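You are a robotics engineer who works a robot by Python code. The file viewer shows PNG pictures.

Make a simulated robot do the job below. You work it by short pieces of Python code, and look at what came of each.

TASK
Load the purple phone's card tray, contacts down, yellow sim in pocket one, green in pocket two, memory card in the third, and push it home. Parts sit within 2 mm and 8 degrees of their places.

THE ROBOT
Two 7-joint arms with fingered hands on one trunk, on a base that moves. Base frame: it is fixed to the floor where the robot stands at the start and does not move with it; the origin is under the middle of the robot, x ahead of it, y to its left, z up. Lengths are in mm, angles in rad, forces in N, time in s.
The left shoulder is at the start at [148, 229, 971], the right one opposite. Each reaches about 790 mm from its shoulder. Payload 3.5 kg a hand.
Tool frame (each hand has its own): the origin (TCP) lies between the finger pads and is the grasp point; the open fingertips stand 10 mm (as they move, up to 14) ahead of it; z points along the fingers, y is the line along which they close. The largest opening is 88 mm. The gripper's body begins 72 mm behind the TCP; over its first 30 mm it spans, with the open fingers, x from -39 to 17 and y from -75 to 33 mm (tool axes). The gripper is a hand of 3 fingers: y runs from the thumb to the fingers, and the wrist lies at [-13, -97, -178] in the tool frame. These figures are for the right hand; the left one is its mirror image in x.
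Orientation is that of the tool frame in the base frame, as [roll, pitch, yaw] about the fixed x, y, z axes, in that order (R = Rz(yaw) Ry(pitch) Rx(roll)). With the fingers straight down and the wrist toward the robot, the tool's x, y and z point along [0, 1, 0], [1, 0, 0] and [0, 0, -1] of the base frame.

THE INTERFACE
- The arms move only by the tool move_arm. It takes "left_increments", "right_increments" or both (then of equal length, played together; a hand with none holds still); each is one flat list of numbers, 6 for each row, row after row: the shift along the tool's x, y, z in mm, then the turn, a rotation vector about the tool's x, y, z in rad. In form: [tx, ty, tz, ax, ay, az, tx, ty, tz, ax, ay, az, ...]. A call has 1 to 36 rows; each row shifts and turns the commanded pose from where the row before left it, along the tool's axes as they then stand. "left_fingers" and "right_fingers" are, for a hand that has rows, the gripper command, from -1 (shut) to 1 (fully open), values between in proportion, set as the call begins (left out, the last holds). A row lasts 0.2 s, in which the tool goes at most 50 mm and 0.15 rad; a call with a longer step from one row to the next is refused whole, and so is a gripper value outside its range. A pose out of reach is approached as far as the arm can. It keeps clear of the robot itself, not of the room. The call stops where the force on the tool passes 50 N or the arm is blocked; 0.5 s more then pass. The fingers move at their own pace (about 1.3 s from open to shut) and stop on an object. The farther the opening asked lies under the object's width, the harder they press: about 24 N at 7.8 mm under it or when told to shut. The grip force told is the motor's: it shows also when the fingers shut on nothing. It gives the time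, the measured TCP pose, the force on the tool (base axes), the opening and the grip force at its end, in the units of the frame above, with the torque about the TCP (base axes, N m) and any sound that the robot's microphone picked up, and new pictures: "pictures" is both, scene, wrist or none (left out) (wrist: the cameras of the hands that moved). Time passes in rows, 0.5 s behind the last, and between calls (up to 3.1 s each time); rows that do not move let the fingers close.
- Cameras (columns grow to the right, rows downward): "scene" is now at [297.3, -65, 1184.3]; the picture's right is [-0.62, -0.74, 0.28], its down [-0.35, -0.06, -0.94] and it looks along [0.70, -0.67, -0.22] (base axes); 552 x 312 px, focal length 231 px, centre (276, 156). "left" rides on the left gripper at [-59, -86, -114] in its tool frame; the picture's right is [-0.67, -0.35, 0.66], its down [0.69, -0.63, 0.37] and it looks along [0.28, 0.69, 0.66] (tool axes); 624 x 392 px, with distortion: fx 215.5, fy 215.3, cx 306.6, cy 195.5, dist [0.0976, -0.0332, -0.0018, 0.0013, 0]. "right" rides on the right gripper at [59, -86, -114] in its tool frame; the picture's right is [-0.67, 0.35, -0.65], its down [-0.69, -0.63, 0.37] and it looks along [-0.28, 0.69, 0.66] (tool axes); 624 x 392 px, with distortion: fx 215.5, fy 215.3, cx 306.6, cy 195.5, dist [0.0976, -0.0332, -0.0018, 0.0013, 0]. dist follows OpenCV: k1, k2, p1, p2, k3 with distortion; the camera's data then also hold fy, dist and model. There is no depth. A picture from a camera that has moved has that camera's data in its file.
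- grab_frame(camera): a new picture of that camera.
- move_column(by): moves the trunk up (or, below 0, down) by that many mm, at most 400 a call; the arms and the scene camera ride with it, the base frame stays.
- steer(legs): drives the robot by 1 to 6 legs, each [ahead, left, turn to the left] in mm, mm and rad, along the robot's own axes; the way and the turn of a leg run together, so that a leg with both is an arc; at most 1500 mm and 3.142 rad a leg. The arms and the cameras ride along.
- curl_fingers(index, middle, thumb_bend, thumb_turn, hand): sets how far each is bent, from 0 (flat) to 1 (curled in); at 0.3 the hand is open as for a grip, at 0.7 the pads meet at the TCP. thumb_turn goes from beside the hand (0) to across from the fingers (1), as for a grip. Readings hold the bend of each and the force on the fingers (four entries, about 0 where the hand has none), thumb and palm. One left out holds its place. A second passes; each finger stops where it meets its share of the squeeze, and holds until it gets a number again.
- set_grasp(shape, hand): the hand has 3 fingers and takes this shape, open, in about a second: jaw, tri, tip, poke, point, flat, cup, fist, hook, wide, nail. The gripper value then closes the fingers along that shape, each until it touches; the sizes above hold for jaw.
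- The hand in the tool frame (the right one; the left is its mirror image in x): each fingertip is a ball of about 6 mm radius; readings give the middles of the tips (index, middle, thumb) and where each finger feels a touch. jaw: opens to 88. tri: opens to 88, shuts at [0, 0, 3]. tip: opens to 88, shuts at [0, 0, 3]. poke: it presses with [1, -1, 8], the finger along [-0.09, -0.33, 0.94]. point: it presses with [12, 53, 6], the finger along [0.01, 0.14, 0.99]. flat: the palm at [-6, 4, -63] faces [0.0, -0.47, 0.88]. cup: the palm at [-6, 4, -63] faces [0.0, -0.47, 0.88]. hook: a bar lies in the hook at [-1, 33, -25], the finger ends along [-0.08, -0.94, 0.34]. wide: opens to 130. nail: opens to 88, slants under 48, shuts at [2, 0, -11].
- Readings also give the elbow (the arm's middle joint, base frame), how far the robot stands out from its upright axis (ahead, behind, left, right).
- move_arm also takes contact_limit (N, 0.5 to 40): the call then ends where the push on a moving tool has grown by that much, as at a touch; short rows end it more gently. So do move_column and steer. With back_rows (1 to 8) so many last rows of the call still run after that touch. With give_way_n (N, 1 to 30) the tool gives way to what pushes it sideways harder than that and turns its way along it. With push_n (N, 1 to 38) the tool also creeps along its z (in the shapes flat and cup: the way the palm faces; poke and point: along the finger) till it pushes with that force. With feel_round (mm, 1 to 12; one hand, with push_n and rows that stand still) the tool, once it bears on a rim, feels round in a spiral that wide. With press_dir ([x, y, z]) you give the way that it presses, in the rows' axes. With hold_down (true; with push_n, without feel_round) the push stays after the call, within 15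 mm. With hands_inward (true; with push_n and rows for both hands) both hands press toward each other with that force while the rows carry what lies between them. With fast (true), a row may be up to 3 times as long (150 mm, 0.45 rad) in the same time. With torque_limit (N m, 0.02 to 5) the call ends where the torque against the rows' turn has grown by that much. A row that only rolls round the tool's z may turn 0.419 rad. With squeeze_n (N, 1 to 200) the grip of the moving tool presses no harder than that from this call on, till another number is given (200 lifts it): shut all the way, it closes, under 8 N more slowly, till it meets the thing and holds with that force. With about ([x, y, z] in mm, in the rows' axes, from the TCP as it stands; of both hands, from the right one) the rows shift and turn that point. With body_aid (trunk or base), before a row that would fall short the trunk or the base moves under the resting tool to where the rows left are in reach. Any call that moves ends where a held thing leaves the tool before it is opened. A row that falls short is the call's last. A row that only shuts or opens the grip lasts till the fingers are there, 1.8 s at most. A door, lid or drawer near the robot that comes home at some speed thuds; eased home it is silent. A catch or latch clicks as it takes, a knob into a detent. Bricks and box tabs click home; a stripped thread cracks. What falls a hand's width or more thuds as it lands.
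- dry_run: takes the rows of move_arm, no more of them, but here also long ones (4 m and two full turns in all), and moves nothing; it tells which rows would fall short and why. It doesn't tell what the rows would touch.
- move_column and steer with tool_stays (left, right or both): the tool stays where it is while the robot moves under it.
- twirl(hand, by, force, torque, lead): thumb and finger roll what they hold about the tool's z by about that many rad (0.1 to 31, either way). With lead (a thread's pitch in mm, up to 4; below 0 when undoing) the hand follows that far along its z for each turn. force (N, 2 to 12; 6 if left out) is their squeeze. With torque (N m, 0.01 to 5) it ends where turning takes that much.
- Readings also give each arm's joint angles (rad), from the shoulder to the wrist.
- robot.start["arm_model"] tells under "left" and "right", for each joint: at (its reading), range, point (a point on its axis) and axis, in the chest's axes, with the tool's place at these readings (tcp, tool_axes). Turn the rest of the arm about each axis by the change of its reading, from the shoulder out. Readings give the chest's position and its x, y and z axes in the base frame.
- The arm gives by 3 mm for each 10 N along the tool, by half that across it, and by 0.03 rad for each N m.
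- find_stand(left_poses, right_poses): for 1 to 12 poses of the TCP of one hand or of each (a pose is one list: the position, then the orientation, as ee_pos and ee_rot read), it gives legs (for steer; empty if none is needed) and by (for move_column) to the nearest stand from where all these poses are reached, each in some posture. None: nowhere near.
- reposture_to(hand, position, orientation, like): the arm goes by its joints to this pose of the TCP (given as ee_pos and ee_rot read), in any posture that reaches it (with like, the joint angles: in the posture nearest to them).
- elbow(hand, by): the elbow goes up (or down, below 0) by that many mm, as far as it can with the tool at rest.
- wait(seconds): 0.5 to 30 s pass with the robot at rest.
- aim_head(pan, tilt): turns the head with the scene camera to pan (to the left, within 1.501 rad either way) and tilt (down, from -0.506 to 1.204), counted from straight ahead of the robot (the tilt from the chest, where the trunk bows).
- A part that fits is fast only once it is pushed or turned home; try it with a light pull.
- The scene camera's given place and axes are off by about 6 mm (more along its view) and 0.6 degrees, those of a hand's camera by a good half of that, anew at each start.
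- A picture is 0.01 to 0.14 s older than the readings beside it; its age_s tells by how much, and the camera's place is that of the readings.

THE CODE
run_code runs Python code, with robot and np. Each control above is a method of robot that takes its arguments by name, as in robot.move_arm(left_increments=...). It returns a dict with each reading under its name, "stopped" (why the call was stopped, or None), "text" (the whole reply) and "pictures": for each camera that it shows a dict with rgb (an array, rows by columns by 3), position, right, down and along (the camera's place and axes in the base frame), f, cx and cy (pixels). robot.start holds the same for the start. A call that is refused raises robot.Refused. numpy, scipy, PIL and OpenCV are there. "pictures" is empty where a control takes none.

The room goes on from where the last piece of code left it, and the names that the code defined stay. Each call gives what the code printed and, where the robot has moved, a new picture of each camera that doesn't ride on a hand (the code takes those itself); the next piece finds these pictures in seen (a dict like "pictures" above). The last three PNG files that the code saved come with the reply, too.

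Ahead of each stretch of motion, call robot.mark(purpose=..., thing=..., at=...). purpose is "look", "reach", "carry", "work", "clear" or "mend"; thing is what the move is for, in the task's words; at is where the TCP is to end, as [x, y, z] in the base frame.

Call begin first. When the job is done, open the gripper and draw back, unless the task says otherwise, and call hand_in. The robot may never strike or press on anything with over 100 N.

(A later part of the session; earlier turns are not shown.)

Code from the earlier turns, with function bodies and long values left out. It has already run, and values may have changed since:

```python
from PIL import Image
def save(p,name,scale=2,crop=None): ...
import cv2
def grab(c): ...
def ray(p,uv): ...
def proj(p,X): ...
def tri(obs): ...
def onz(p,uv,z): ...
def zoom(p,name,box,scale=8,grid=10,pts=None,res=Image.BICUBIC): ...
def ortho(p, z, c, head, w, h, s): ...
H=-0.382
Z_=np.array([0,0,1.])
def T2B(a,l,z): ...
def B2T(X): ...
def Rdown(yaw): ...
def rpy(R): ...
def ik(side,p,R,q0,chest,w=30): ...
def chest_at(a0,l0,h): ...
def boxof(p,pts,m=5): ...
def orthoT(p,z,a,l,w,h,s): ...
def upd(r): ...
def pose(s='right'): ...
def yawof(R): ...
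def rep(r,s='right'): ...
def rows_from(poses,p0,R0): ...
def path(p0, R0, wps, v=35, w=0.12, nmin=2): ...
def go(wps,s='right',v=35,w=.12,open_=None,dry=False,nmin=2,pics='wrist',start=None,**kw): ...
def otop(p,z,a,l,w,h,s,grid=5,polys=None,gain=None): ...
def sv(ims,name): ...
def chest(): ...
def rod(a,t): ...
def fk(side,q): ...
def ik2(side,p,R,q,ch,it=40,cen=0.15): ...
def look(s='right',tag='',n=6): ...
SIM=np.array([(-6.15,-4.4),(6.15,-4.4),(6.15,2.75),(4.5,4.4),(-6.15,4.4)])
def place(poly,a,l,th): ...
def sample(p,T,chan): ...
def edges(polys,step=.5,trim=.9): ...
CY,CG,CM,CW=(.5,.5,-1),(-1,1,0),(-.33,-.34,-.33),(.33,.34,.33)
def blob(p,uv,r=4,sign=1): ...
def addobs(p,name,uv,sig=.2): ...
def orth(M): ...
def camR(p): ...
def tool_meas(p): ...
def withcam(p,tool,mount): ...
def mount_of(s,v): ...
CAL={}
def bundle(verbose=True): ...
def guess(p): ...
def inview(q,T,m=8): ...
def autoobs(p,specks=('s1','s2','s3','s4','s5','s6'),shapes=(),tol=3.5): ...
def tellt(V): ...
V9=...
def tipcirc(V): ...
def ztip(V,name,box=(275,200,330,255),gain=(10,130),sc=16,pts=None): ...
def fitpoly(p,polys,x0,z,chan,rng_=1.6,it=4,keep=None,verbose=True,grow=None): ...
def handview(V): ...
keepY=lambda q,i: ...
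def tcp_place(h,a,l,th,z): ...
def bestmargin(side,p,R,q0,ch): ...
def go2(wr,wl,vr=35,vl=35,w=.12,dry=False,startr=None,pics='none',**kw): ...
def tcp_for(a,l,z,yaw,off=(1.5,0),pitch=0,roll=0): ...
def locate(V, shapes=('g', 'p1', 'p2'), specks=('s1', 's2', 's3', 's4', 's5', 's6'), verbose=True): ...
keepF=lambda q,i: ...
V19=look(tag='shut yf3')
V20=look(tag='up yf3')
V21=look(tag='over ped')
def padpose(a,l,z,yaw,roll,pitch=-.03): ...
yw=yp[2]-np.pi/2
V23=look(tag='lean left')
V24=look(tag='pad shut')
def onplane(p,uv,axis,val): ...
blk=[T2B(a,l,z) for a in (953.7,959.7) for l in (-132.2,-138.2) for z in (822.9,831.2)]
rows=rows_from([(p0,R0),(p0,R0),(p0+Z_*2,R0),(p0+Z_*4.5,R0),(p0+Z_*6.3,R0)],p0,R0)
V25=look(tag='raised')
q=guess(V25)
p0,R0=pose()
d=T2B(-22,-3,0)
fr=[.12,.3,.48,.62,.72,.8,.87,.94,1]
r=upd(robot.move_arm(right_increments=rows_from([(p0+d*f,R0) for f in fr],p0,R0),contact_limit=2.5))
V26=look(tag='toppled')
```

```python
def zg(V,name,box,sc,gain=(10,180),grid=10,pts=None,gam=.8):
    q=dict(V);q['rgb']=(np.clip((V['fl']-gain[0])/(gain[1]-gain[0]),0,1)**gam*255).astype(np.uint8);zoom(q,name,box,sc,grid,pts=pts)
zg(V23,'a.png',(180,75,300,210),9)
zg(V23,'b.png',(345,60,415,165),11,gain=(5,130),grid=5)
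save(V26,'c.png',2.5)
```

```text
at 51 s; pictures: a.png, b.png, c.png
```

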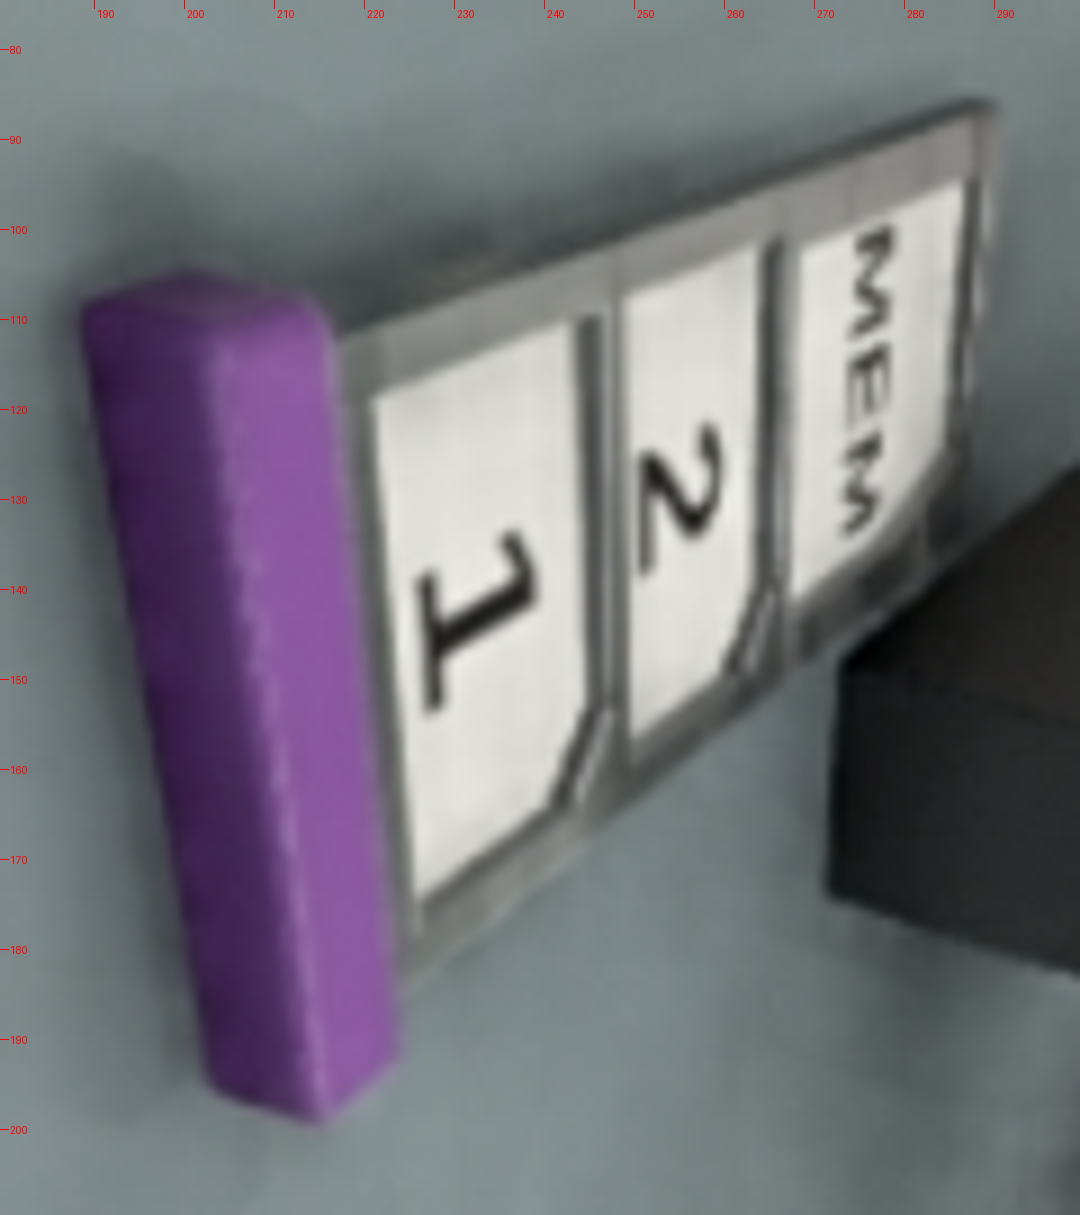

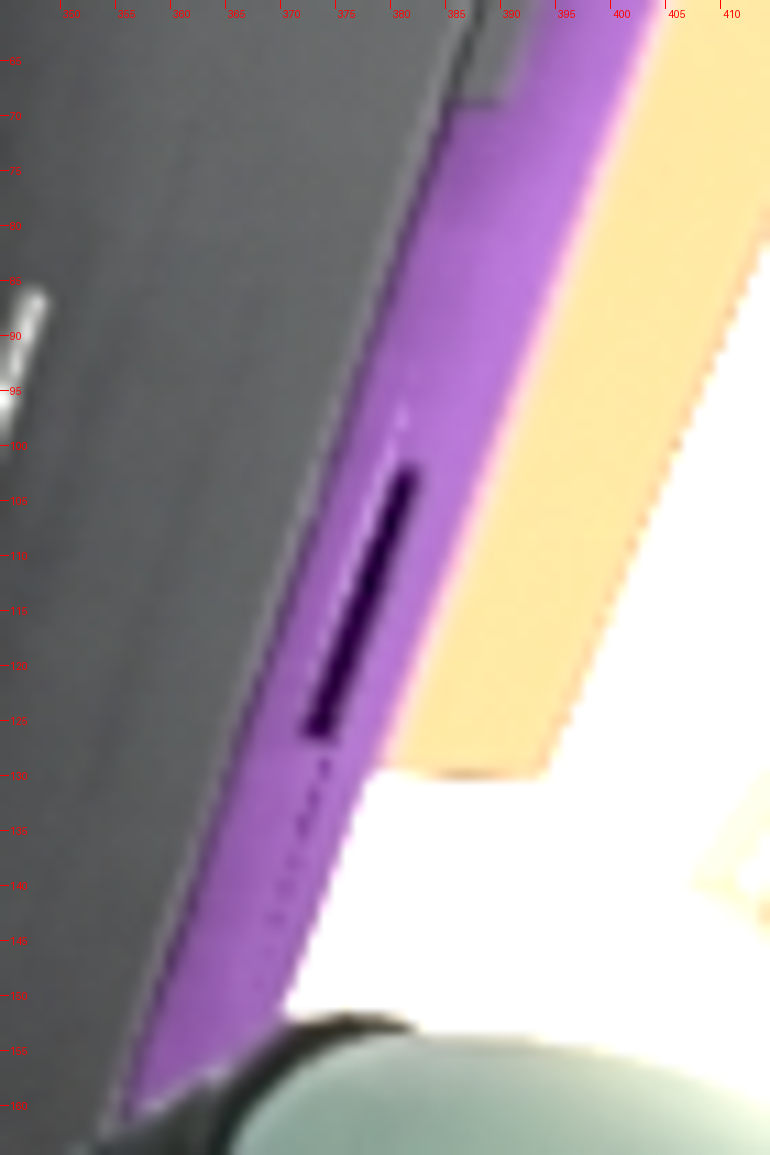

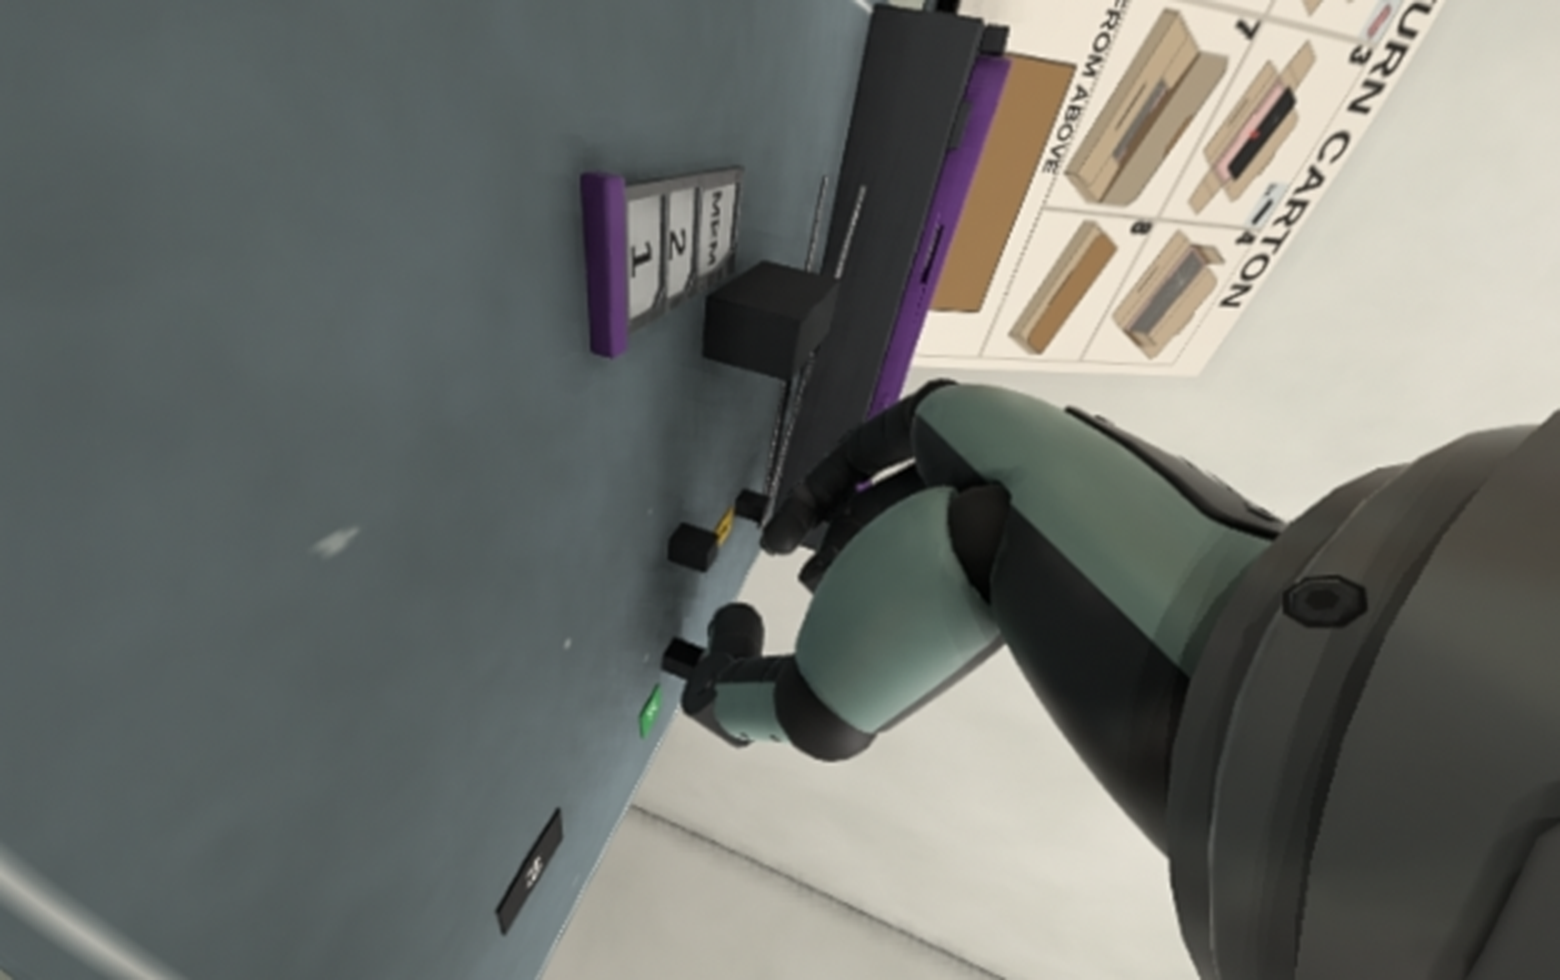

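```python
for V in (V23,V26): locate(V,shapes=(),specks=('s2','s3','s4','s5'))
q=V23['c'];zm=CAL['zm']
def height_at(p,uv,a,l):
    o,d=ray(p,uv);o=B2T(o);d=B2T(d);t=((np.array([a,l])-o[:2])@d[:2])/(d[:2]@d[:2]);return o+d*t
for b,t in (((203,195),(215.5,198.5)),((188.7,108.5),(204,113))):
    B=B2T(onz(q,b,zm+.1));print('cap',B,height_at(q,t,B[0],B[1]))
print('floor far-left',B2T(onz(q,(242.5,110.2),zm+.4)),B2T(onz(q,(242.5,110.2),zm+.8)))
B=B2T(onz(q,(243.6,130),zm+.6));print('wall',B,height_at(q,(246.5,131),B[0],B[1]))
B=B2T(onz(q,(263.5,120),zm+.6));print('wall',B,height_at(q,(266,121),B[0],B[1]))
B=B2T(onz(q,(286,110),zm+.6));print('wall',B,height_at(q,(287.8,110.5),B[0],B[1]))
sv([otop(V['c'],z,908,-56,26,54,14,gain=(10,200)) for V,z in ((V23,zm+.6),(V23,zm+1.4),(V9,zm+.6),(V9,zm+1.4))],'a.png')
sv([otop(V26['c'],zm+.6,943,-136,30,30,18,gain=(10,200))],'b.png')
```

```text
[('s2', [-1.2, -0.2]), ('s3', [-0.8, -0.2]), ('s4', [-1.5, -0.5])]
tool [ 959.   -146.02  827.07] yaw 8.7 ztool [0.129, -0.777, -0.616] corr [0.03 0.07 0.42] rms 0.29
[('s4', [1.6, -1.3]), ('s5', [1.6, -2.1])]
tool [ 936.85 -148.81  833.52] yaw 8.7 ztool [0.129, -0.776, -0.617] corr [-0.2  -0.67 -0.45] rms 0.74
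cap [885.3  -65.35 823.01] [885.39 -65.25 825.85]
cap [885.35 -48.14 823.01] [885.35 -48.13 825.76]
floor far-left [900.46 -51.16 823.31] [899.81 -50.94 823.71]
wall [900.34 -55.57 823.51] [900.33 -55.6  824.27]
wall [910.47 -55.6  823.51] [910.44 -55.67 824.27]
wall [926.73 -56.15 823.51] [926.72 -56.16 824.16]
at 51 s; pictures: a.png, b.png
```

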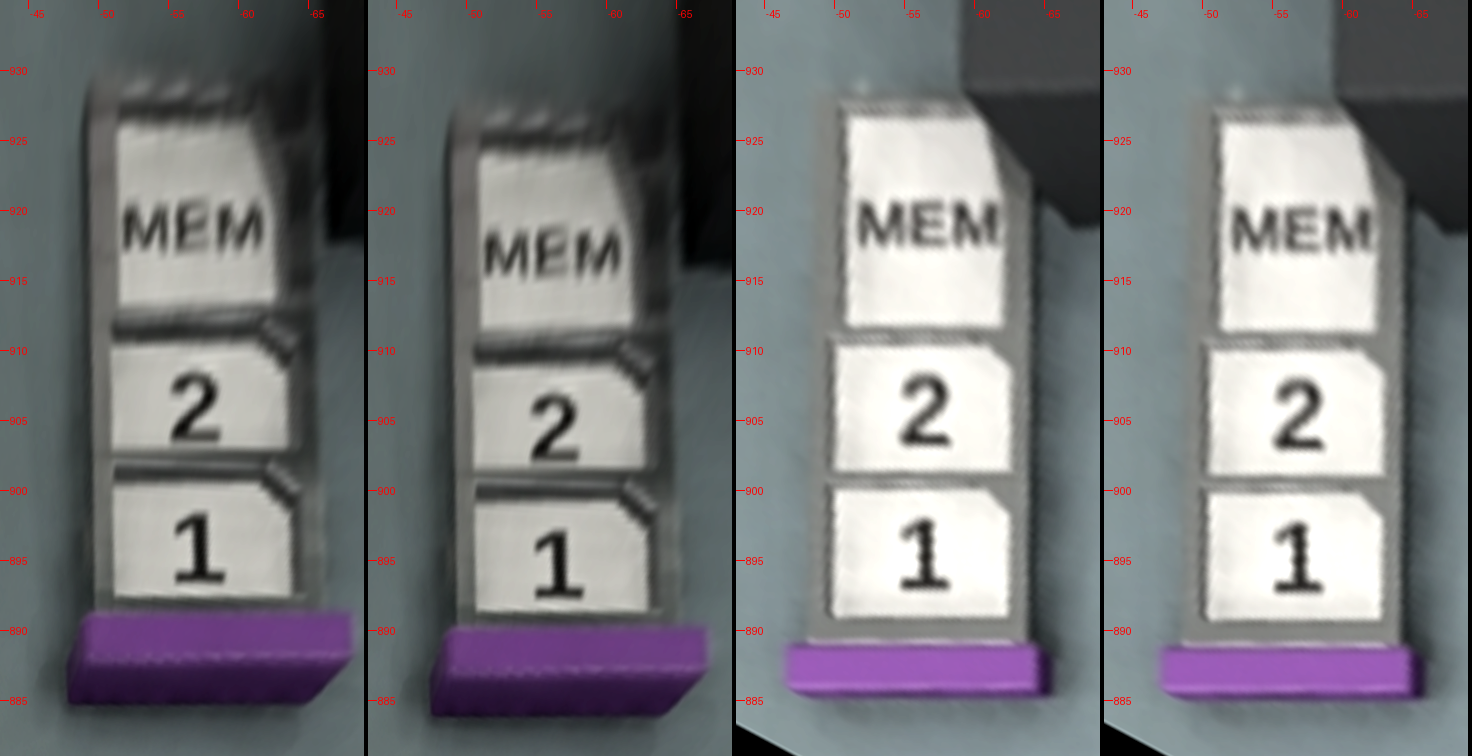

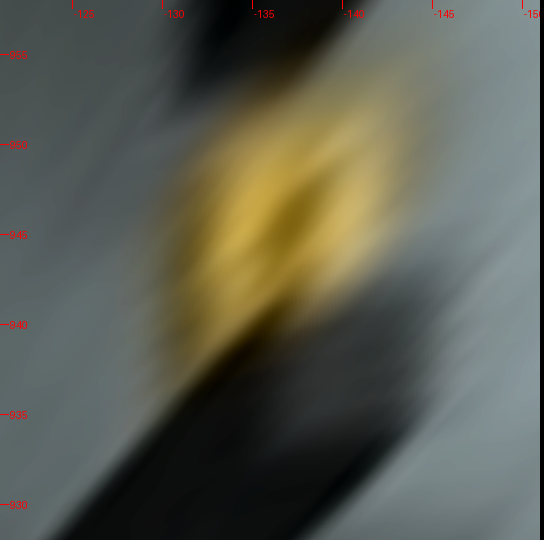

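```python
p0,R0=V26['c']['tool']
tg=tcp_for(944,-136.5,829,np.radians(-86),off=(2.6,-1),pitch=-.017)
wp=[padpose(940,-138,848,np.radians(-25),np.radians(-22)),(tg[0]+Z_*7,Rdown(H+np.radians(-68))),tg]
go(wp,dry=True,start=(p0,R0),v=15,w=.13)
ch=chest();print(bestmargin('right',tg[0]-Z_*11,tg[1],[2.74,.57,-2.3,1.58,2.6,-1.64,2.9],ch))
```

```text
16 every row is in reach
right fingertips at the last pose, as now bent (base frame): [[819.0, -493.0, 840.0], [816.0, -471.0, 868.0], [829.0, -462.0, 839.0]]
(array([ 2.57,  0.84, -2.37,  1.5 ,  2.32, -1.7 ,  2.81]), np.float64(0.195), np.float64(0.0), array([ 697.96, -162.42, 1125.15]))
at 51 s; pictures: scene
```

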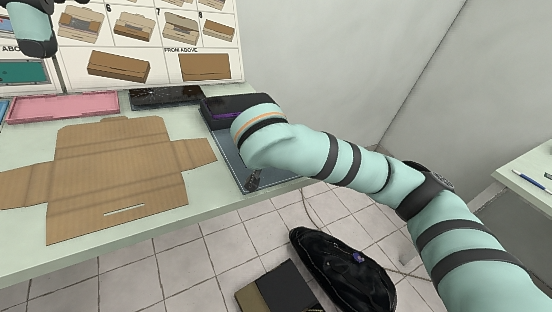

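```python
robot.mark(purpose='reach',thing='yellow sim',at=list(tg[0]))
r=go(wp,start=(p0,R0),v=15,w=.13,open_=12)
V27=look(tag='over y -90');save(V27,'a.png',2.5);tp,tR=locate(V27,shapes=('p1','p2','p3'))
sv([otop(V27['c'],zm+.6,943,-136,30,30,18,gain=(10,200))],'b.png')
```

```text
t 54.9 stop None | T [ 941.46 -137.35  828.  ] yaw -1.505 ztool [0.006, -0.021, -1.0] | F [-0.67  0.59 -0.9 ] w 12.2 g 0.0
   tips [[2.0, 12.9, -10.7], [-6.5, -3.6, -40.2], [2.3, -11.3, -12.2]] ff [0.0, 0.0, 0.1, 0.0, 0.0, 0.0] q [2.33, 0.988, -1.941, 1.515, 2.255, -2.093, 3.033]
   >> right joints allow a turn about the tool's z of: [0.349, -3.316]
[('s1', [-1.7, 1.7]), ('s2', [-0.6, 1.3]), ('s4', [-0.2, 1.3])]
tool [ 941.51 -138.73  827.72] yaw -86.2 ztool [0.006, -0.02, -1.0] corr [-0.1  -0.82 -0.08] rms 0.47
at 55 s; pictures: scene, a.png, b.png
```

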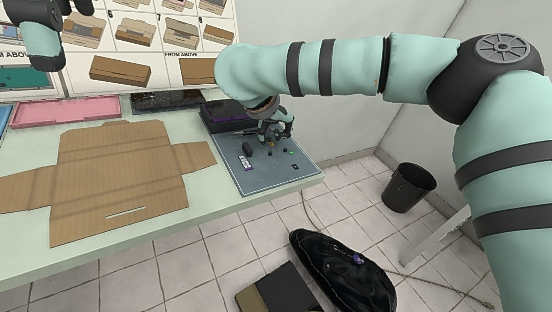

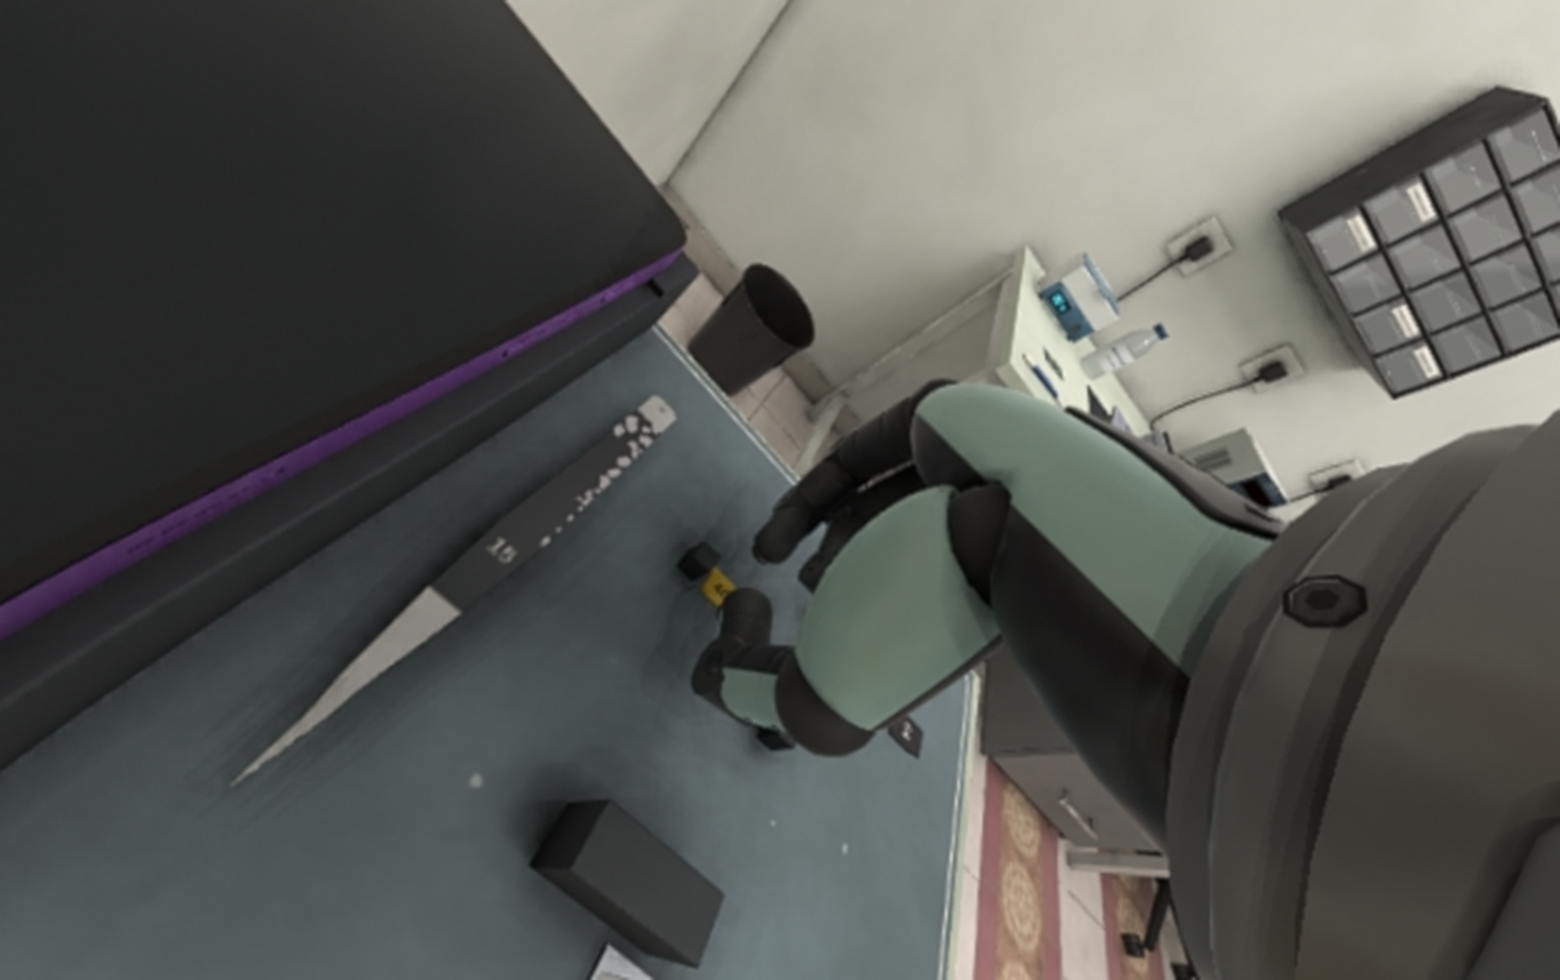

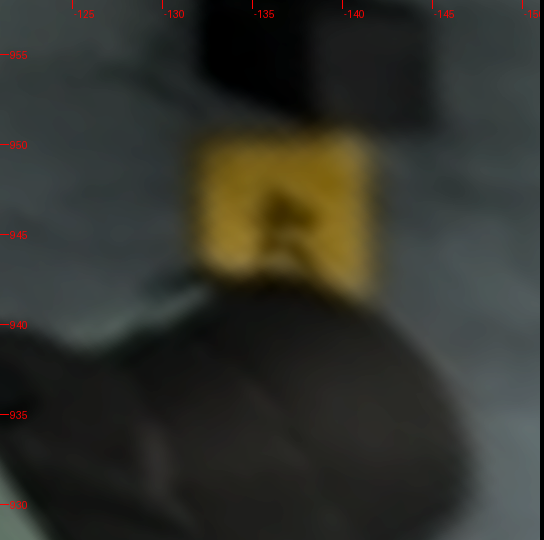

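```python
y5=fitpoly(V27['c'],[SIM],(944.4,-136.7,np.radians(-88)),zm+.6,CY,keep=lambda q,i:q[0]<-6 or (q[1]>0 and q[0]<1) or (q[1]<0 and q[0]<0),grow=.15)
tg=tcp_for(y5[0],y5[1],820.3,y5[2],off=(2.6,-.9),pitch=-.017);print(B2T(tg[0]))
robot.mark(purpose='reach',thing='yellow sim',at=list(tg[0]-Z_*2.4))
r=go([(tg[0]+Z_*3,tg[1]),tg],start=V27['c']['tool'],v=3.5,pics='none')
r=upd(robot.move_arm(right_increments=[0]*6*6,push_n=4.5));rep(r)
V28=look(tag='down y -90');tp,tR=locate(V28,shapes=())
kN=lambda q,i:q[0]<-6 or (q[1]>0 and q[0]<4) or (q[1]<0 and q[0]<-3)
h=fitpoly(handview(V28),[SIM],(-.9,2.6,0),5.5,CY,keep=kN,grow=.15)
sv([otop(handview(V28),5.5,-1,2,24,26,24,gain=(10,150),polys=[place(SIM,*h[:3])])],'b.png')
```

```text
fit a 943.84 l -136.82 th -88.12 deg grow 0.15  rms 0.03 n 38/38
[ 941.28 -137.81  820.3 ]
t 56.7 stop None | T [ 941.2 -136.7  820.9] yaw -1.539 ztool [0.001, -0.02, -1.0] | F [-0.95 -0.06 -0.5 ] w 12.2 g 0.1
   tips [[2.0, 12.9, -10.7], [-6.5, -3.6, -40.2], [2.3, -11.3, -12.2]] ff [0.0, 0.1, 0.0, 0.1, 0.0, 0.1] q [2.332, 0.953, -2.004, 1.494, 2.265, -2.035, 3.032]
   >> right joints allow a turn about the tool's z of: [0.349, -3.491]
t 58.3 stop None | T [ 940.49 -136.55  817.9 ] yaw -1.539 ztool [0.002, -0.02, -1.0] | F [0.17 0.39 5.2 ] w 12.7 g 0.0
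   tips [[1.3, 12.4, -11.2], [-6.5, -3.6, -40.2], [2.3, -11.3, -12.2]] ff [3.1, 0.0, 0.0, 0.0, 2.1, 0.0] q [2.325, 0.949, -2.004, 1.492, 2.257, -2.028, 3.033]
   >> right_touch: [[5.3, 9.3, -5.0], -, [0.9, -10.5, -4.4]]
   >> right joints allow a turn about the tool's z of: [0.349, -3.491]
[('s1', [-1.9, 1.6]), ('s2', [-0.6, 1.3]), ('s4', [-0.4, 1.3])]
tool [ 939.43 -137.94  817.78] yaw -88.2 ztool [0.002, -0.019, -1.0] corr [-0.19 -0.81 -0.04] rms 0.46
fit a -0.84 l 4.30 th -1.01 deg grow 0.15  rms 0.06 n 38/38
at 58 s; pictures: scene, b.png
```

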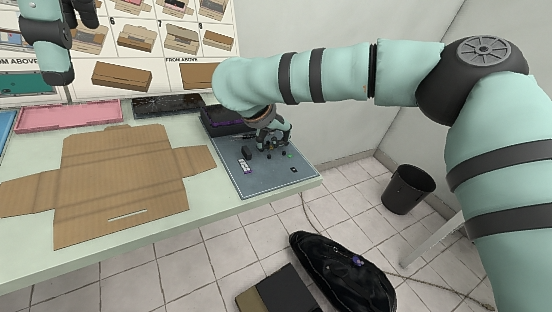

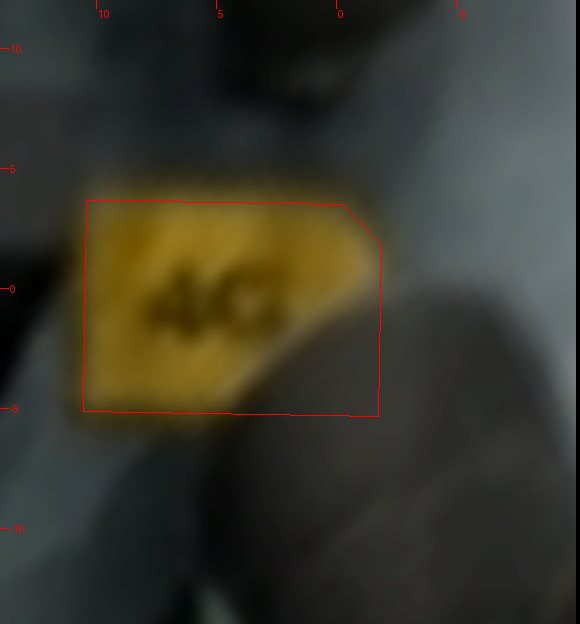

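```python
r=upd(robot.move_arm(right_increments=[.3,0,-2.6,0,0,0, 2.3,0,0,0,0,0, 0,0,.8,0,0,0]))
r=upd(robot.move_arm(right_increments=[0]*6*5,push_n=4.5));rep(r)
V29=look(tag='down y -90 b');tp,tR=locate(V29,shapes=())
h=fitpoly(handview(V29),[SIM],(-.9,1.7,0),5.5,CY,keep=lambda q,i:q[0]<-6 or (q[1]>0 and q[0]<2) or (q[1]<0 and q[0]<-4.5),grow=.15)
sv([otop(handview(V29),5.5,-1,2,24,26,24,gain=(10,150),polys=[place(SIM,*h[:3])])],'b.png')
```

```text
t 60.4 stop None | T [ 943.2  -135.24  817.  ] yaw -1.539 ztool [0.002, -0.02, -1.0] | F [0.33 0.78 4.  ] w 12.3 g 2.7
   tips [[2.3, 11.1, -11.0], [-6.9, -2.1, -42.4], [2.6, -11.2, -11.9]] ff [1.6, 0.1, 0.1, 0.1, 2.1, 0.1] q [2.321, 0.941, -2.002, 1.478, 2.258, -2.026, 3.026]
   >> right_touch: [[6.0, 7.1, -4.4], -, [1.7, -11.5, -6.8]]
   >> right joints allow a turn about the tool's z of: [0.349, -3.491]
[('s1', [-3.3, 2.3]), ('s2', [-1.1, 1.8]), ('s4', [-0.7, 1.8])]
tool [ 942.21 -136.51  817.23] yaw -88.1 ztool [0.001, -0.018, -1.0] corr [-0.53 -1.29 -0.06] rms 0.77
fit a 0.82 l 1.29 th -1.43 deg grow 0.15  rms 0.12 n 31/31
at 60 s; pictures: scene, b.png
```

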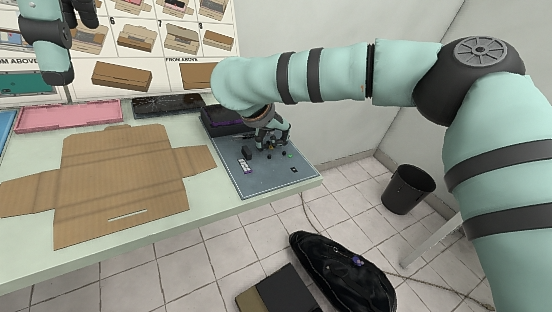

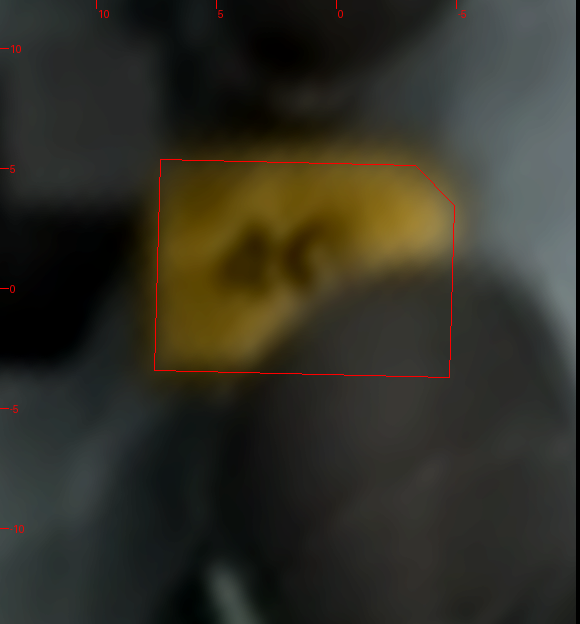

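```python
r=upd(robot.move_arm(right_increments=[0]*6*4,right_fingers=-1,squeeze_n=6,push_n=4.5));rep(r)
V30=look(tag='shut y -90',n=4)
ims=[otop(handview(V30),5.5,-1,2,24,26,22,gain=(10,150))]
if r['right_width']>1.5 and not r['stopped']:
    robot.mark(purpose='carry',thing='yellow sim',at=list(T2B(896,-58,821)))
    r=upd(robot.move_arm(right_increments=[0,0,-1.5,0,0,0, 0,0,-1.8,0,0,0]));rep(r)
    V31=look(tag='up y -90');ims.append(otop(handview(V31),5.5,-1,2,24,26,22,gain=(10,150)))
sv(ims,'b.png')
```

```text
t 61.6 stop None | T [ 943.44 -135.58  816.5 ] yaw -1.539 ztool [0.002, -0.02, -1.0] | F [1.56 1.49 4.7 ] w 8.0 g 6.3
   tips [[3.2, 9.0, -12.0], [-7.1, -2.1, -48.4], [2.9, -9.1, -13.2]] ff [6.0, 0.0, 0.1, 0.0, 6.0, 0.0] q [2.32, 0.942, -2.002, 1.478, 2.255, -2.025, 3.025]
   >> right_touch: [[1.3, 5.7, -7.2], -, [0.2, -5.9, -6.2]]
   >> right joints allow a turn about the tool's z of: [0.349, -3.491]
t 62.3 stop None | T [ 943.41 -135.49  819.3 ] yaw -1.539 ztool [0.001, -0.02, -1.0] | F [1.19 0.26 0.5 ] w 7.5 g 5.7
   tips [[2.4, 7.4, -10.2], [-7.4, -1.3, -48.7], [1.4, -8.5, -12.0]] ff [2.9, 0.0, 0.0, 0.1, 2.9, 0.0] q [2.325, 0.941, -2.002, 1.478, 2.262, -2.03, 3.026]
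   >> right_touch: [[-0.3, 4.6, -7.2], -, [-1.1, -4.9, -6.4]]
   >> right joints allow a turn about the tool's z of: [0.349, -3.491]
at 62 s; pictures: scene, b.png
```

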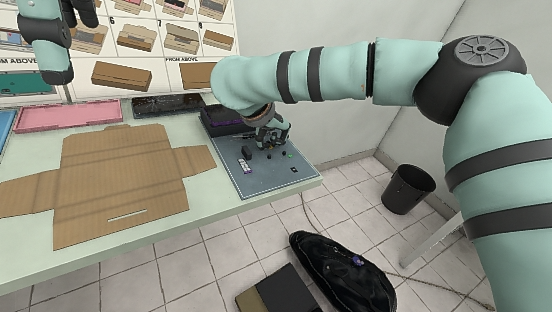

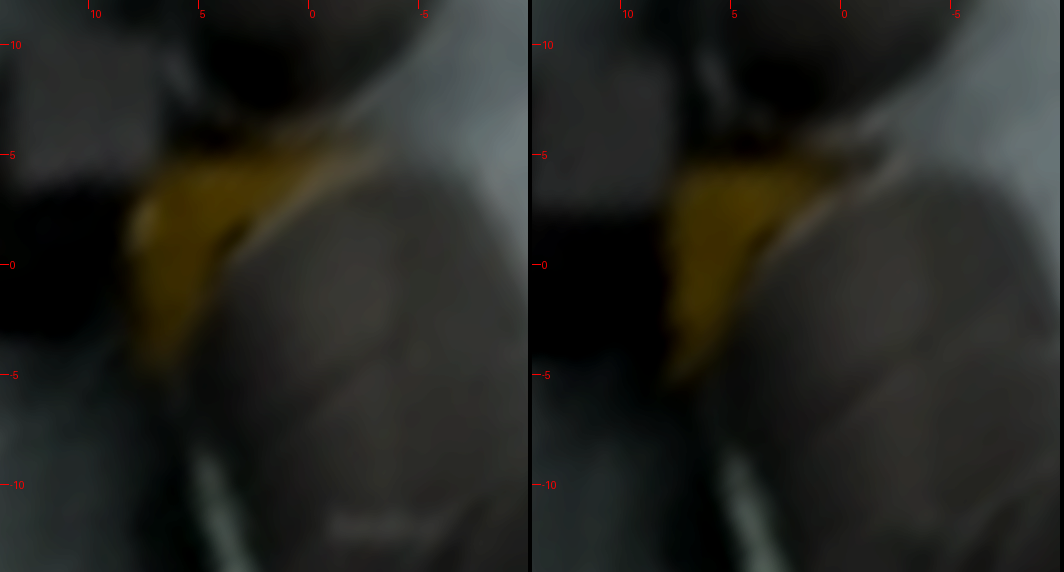

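```python
p0,R0=locate(V31,shapes=())
tg=tcp_for(895.4,-56.3,823,np.radians(-1.5),off=(1.6,-.5),pitch=-.017)
wp=[(p0+Z_*9.5,R0),(T2B(915,-112,829.5),Rdown(H-.8)),(tg[0]+Z_*5.5+T2B(-2,-6,0),Rdown(H-.12)),tg]
go(wp,dry=True,start=(p0,R0),v=8,w=.12)
robot.mark(purpose='carry',thing='yellow sim',at=list(tg[0]))
r=go(wp,start=(p0,R0),v=8,w=.12)
V32=look(tag='y over p1');save(V32,'a.png',2.5);tp,tR=locate(V32,shapes=(),specks=('s1','s5'))
sv([otop(handview(V),5.5,2,2,26,32,20,gain=(10,200)) for V in (V31,V32)],'b.png')
```

```text
[('s1', [-2.4, 1.3]), ('s2', [-0.8, 1.0]), ('s4', [-0.2, 1.1])]
tool [ 942.43 -136.67  818.18] yaw -88.2 ztool [0.0, -0.018, -1.0] corr [-0.51 -0.87 -0.21] rms 0.62
19 every row is in reach
right fingertips at the last pose, as now bent (base frame): [[819.0, -387.0, 834.0], [806.0, -393.0, 872.0], [803.0, -381.0, 835.0]]
t 64.3 stop stopped in row 8 (right hand): the held thing left the tool; the commanded pose is now the measured one | T [ 928.22 -123.7   828.3 ] yaw -1.156 ztool [0.004, -0.012, -1.0] | F [0.63 0.04 0.3 ] w 0.0 g 4.5
   tips [[2.6, 4.0, -10.5], [-7.2, -4.2, -40.1], [2.3, -4.9, -10.6]] ff [0.0, 0.0, 0.0, 0.0, 0.0, 0.1] q [2.314, 1.096, -1.887, 1.74, 2.018, -1.936, 2.775]
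   >> right joints allow a turn about the tool's z of: [0.698, -2.967]
   >> stopped in row 8 (right hand): the held thing left the tool; the commanded pose is now the measured one
[('s1', [-2.7, 1.5])]
tool [ 928.   -125.61  828.96] yaw -66.1 ztool [0.003, -0.011, -1.0] corr [ 0.16 -1.26  0.38] rms 0.87
at 64 s; pictures: scene, a.png, b.png
```

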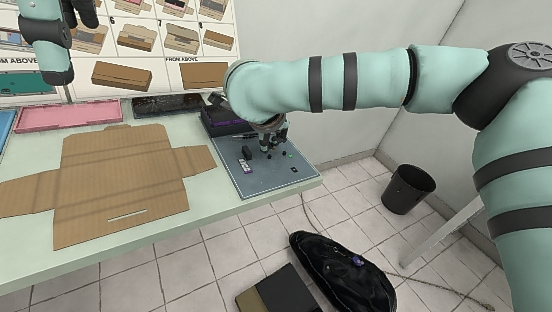

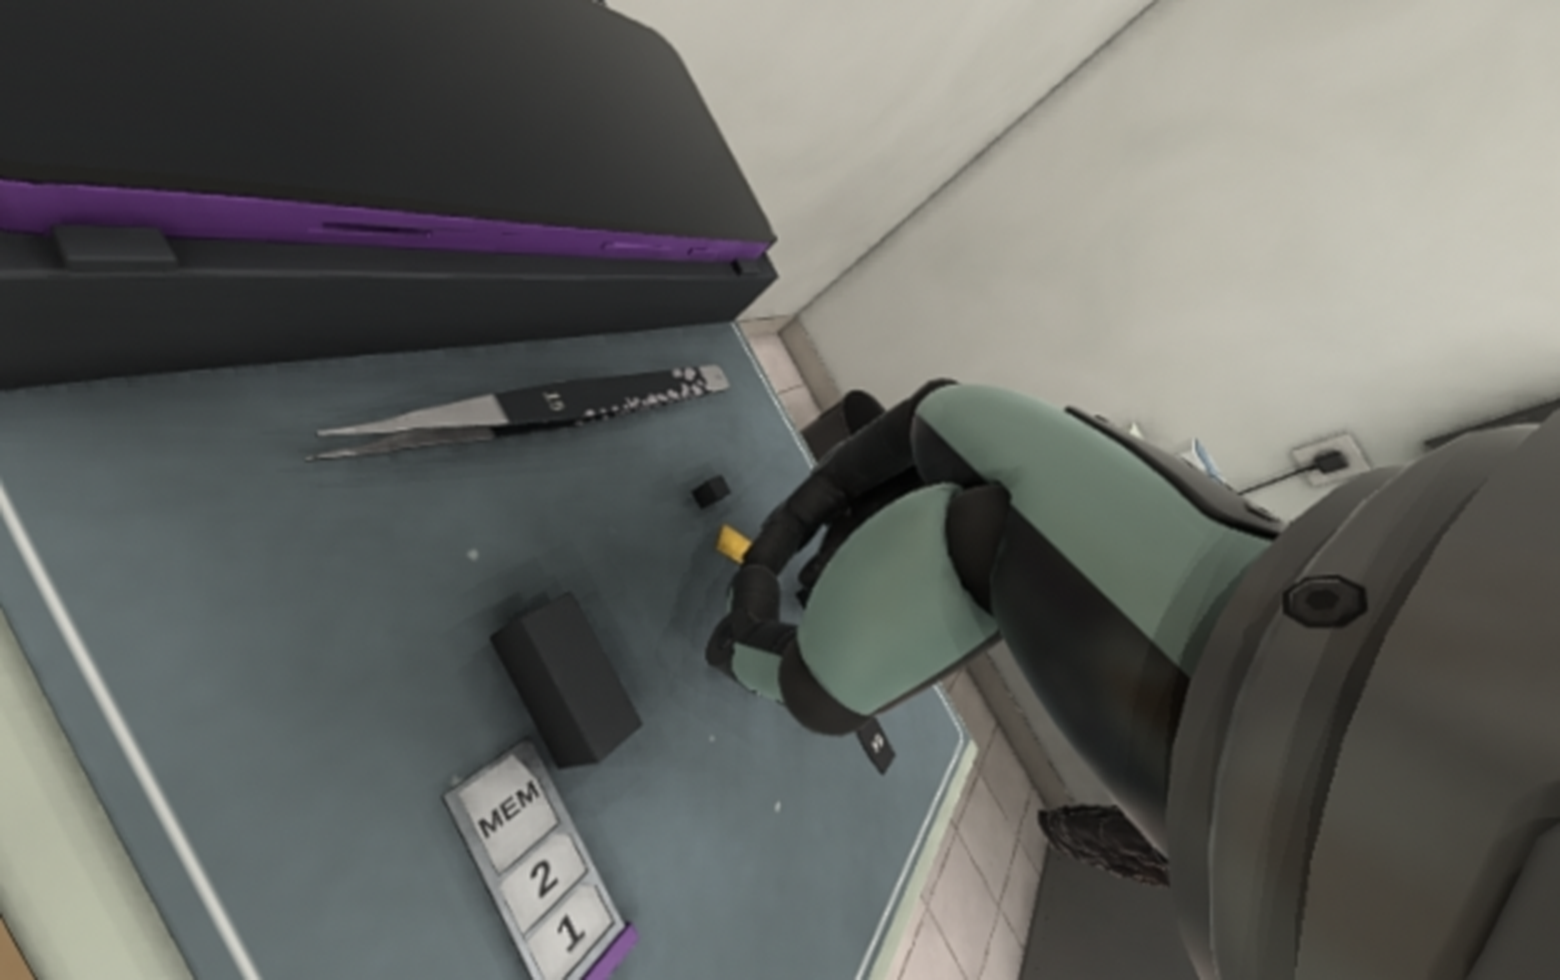

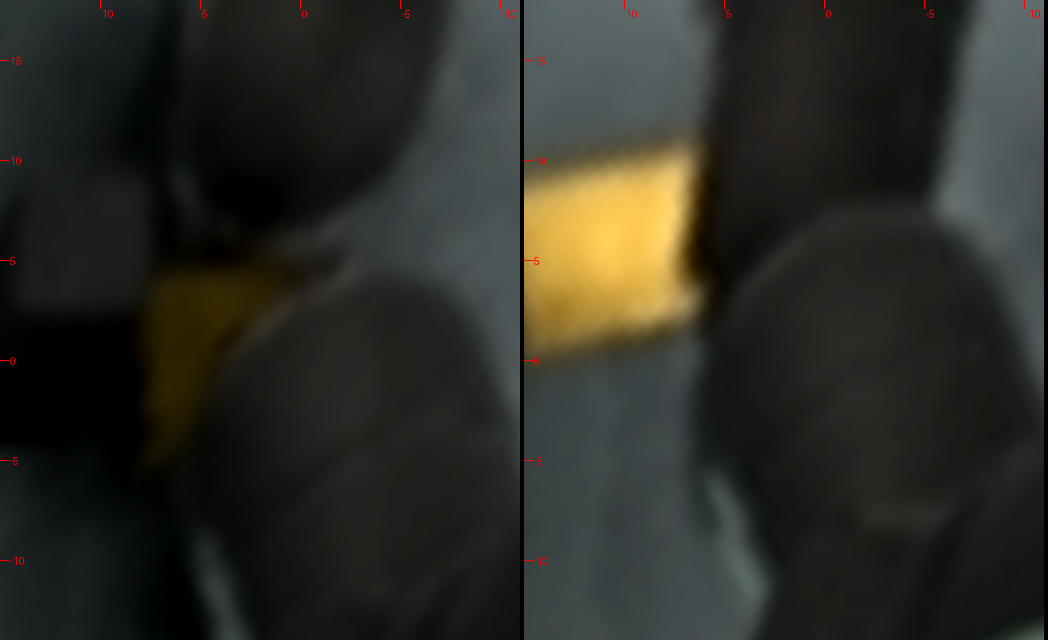

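```python
tp,tR=locate(V32,shapes=('p3','p2'),specks=('s1','s2','s4'))
sv([otop(V32['c'],zm+.6,940,-133,44,44,18,gain=(10,240))],'b.png')
S6=look('scene');L4=look('left');zoom(S6,'a.png',(235,115,315,185),11)
def cutout(V,box=(285,212,318,245),gain=(5,110),sc=14):
    a=(np.clip((V['fl'][box[1]:box[3],box[0]:box[2]]-gain[0])/(gain[1]-gain[0]),0,1)**.8*255).astype(np.uint8)
    return cv2.resize(a,None,fx=sc,fy=sc,interpolation=cv2.INTER_CUBIC)
Image.fromarray(np.vstack([np.hstack([cutout(V) for V in (V29,V30,V31)]),np.hstack([cutout(V) for V in (V19,V20,V21)])])).save('c.png')
```

```text
[('s1', [-2.7, 1.5]), ('s2', [-2.1, 1.2]), ('s4', [-2.0, 1.2]), ('p3', [-0.04, 1.08]), ('p2', [0.24, 1.82])]
tool [ 927.9  -125.54  829.33] yaw -66.1 ztool [0.002, -0.011, -1.0] corr [ 0.06 -1.19  0.75] rms 1.97
at 64 s; pictures: b.png, a.png, c.png
```

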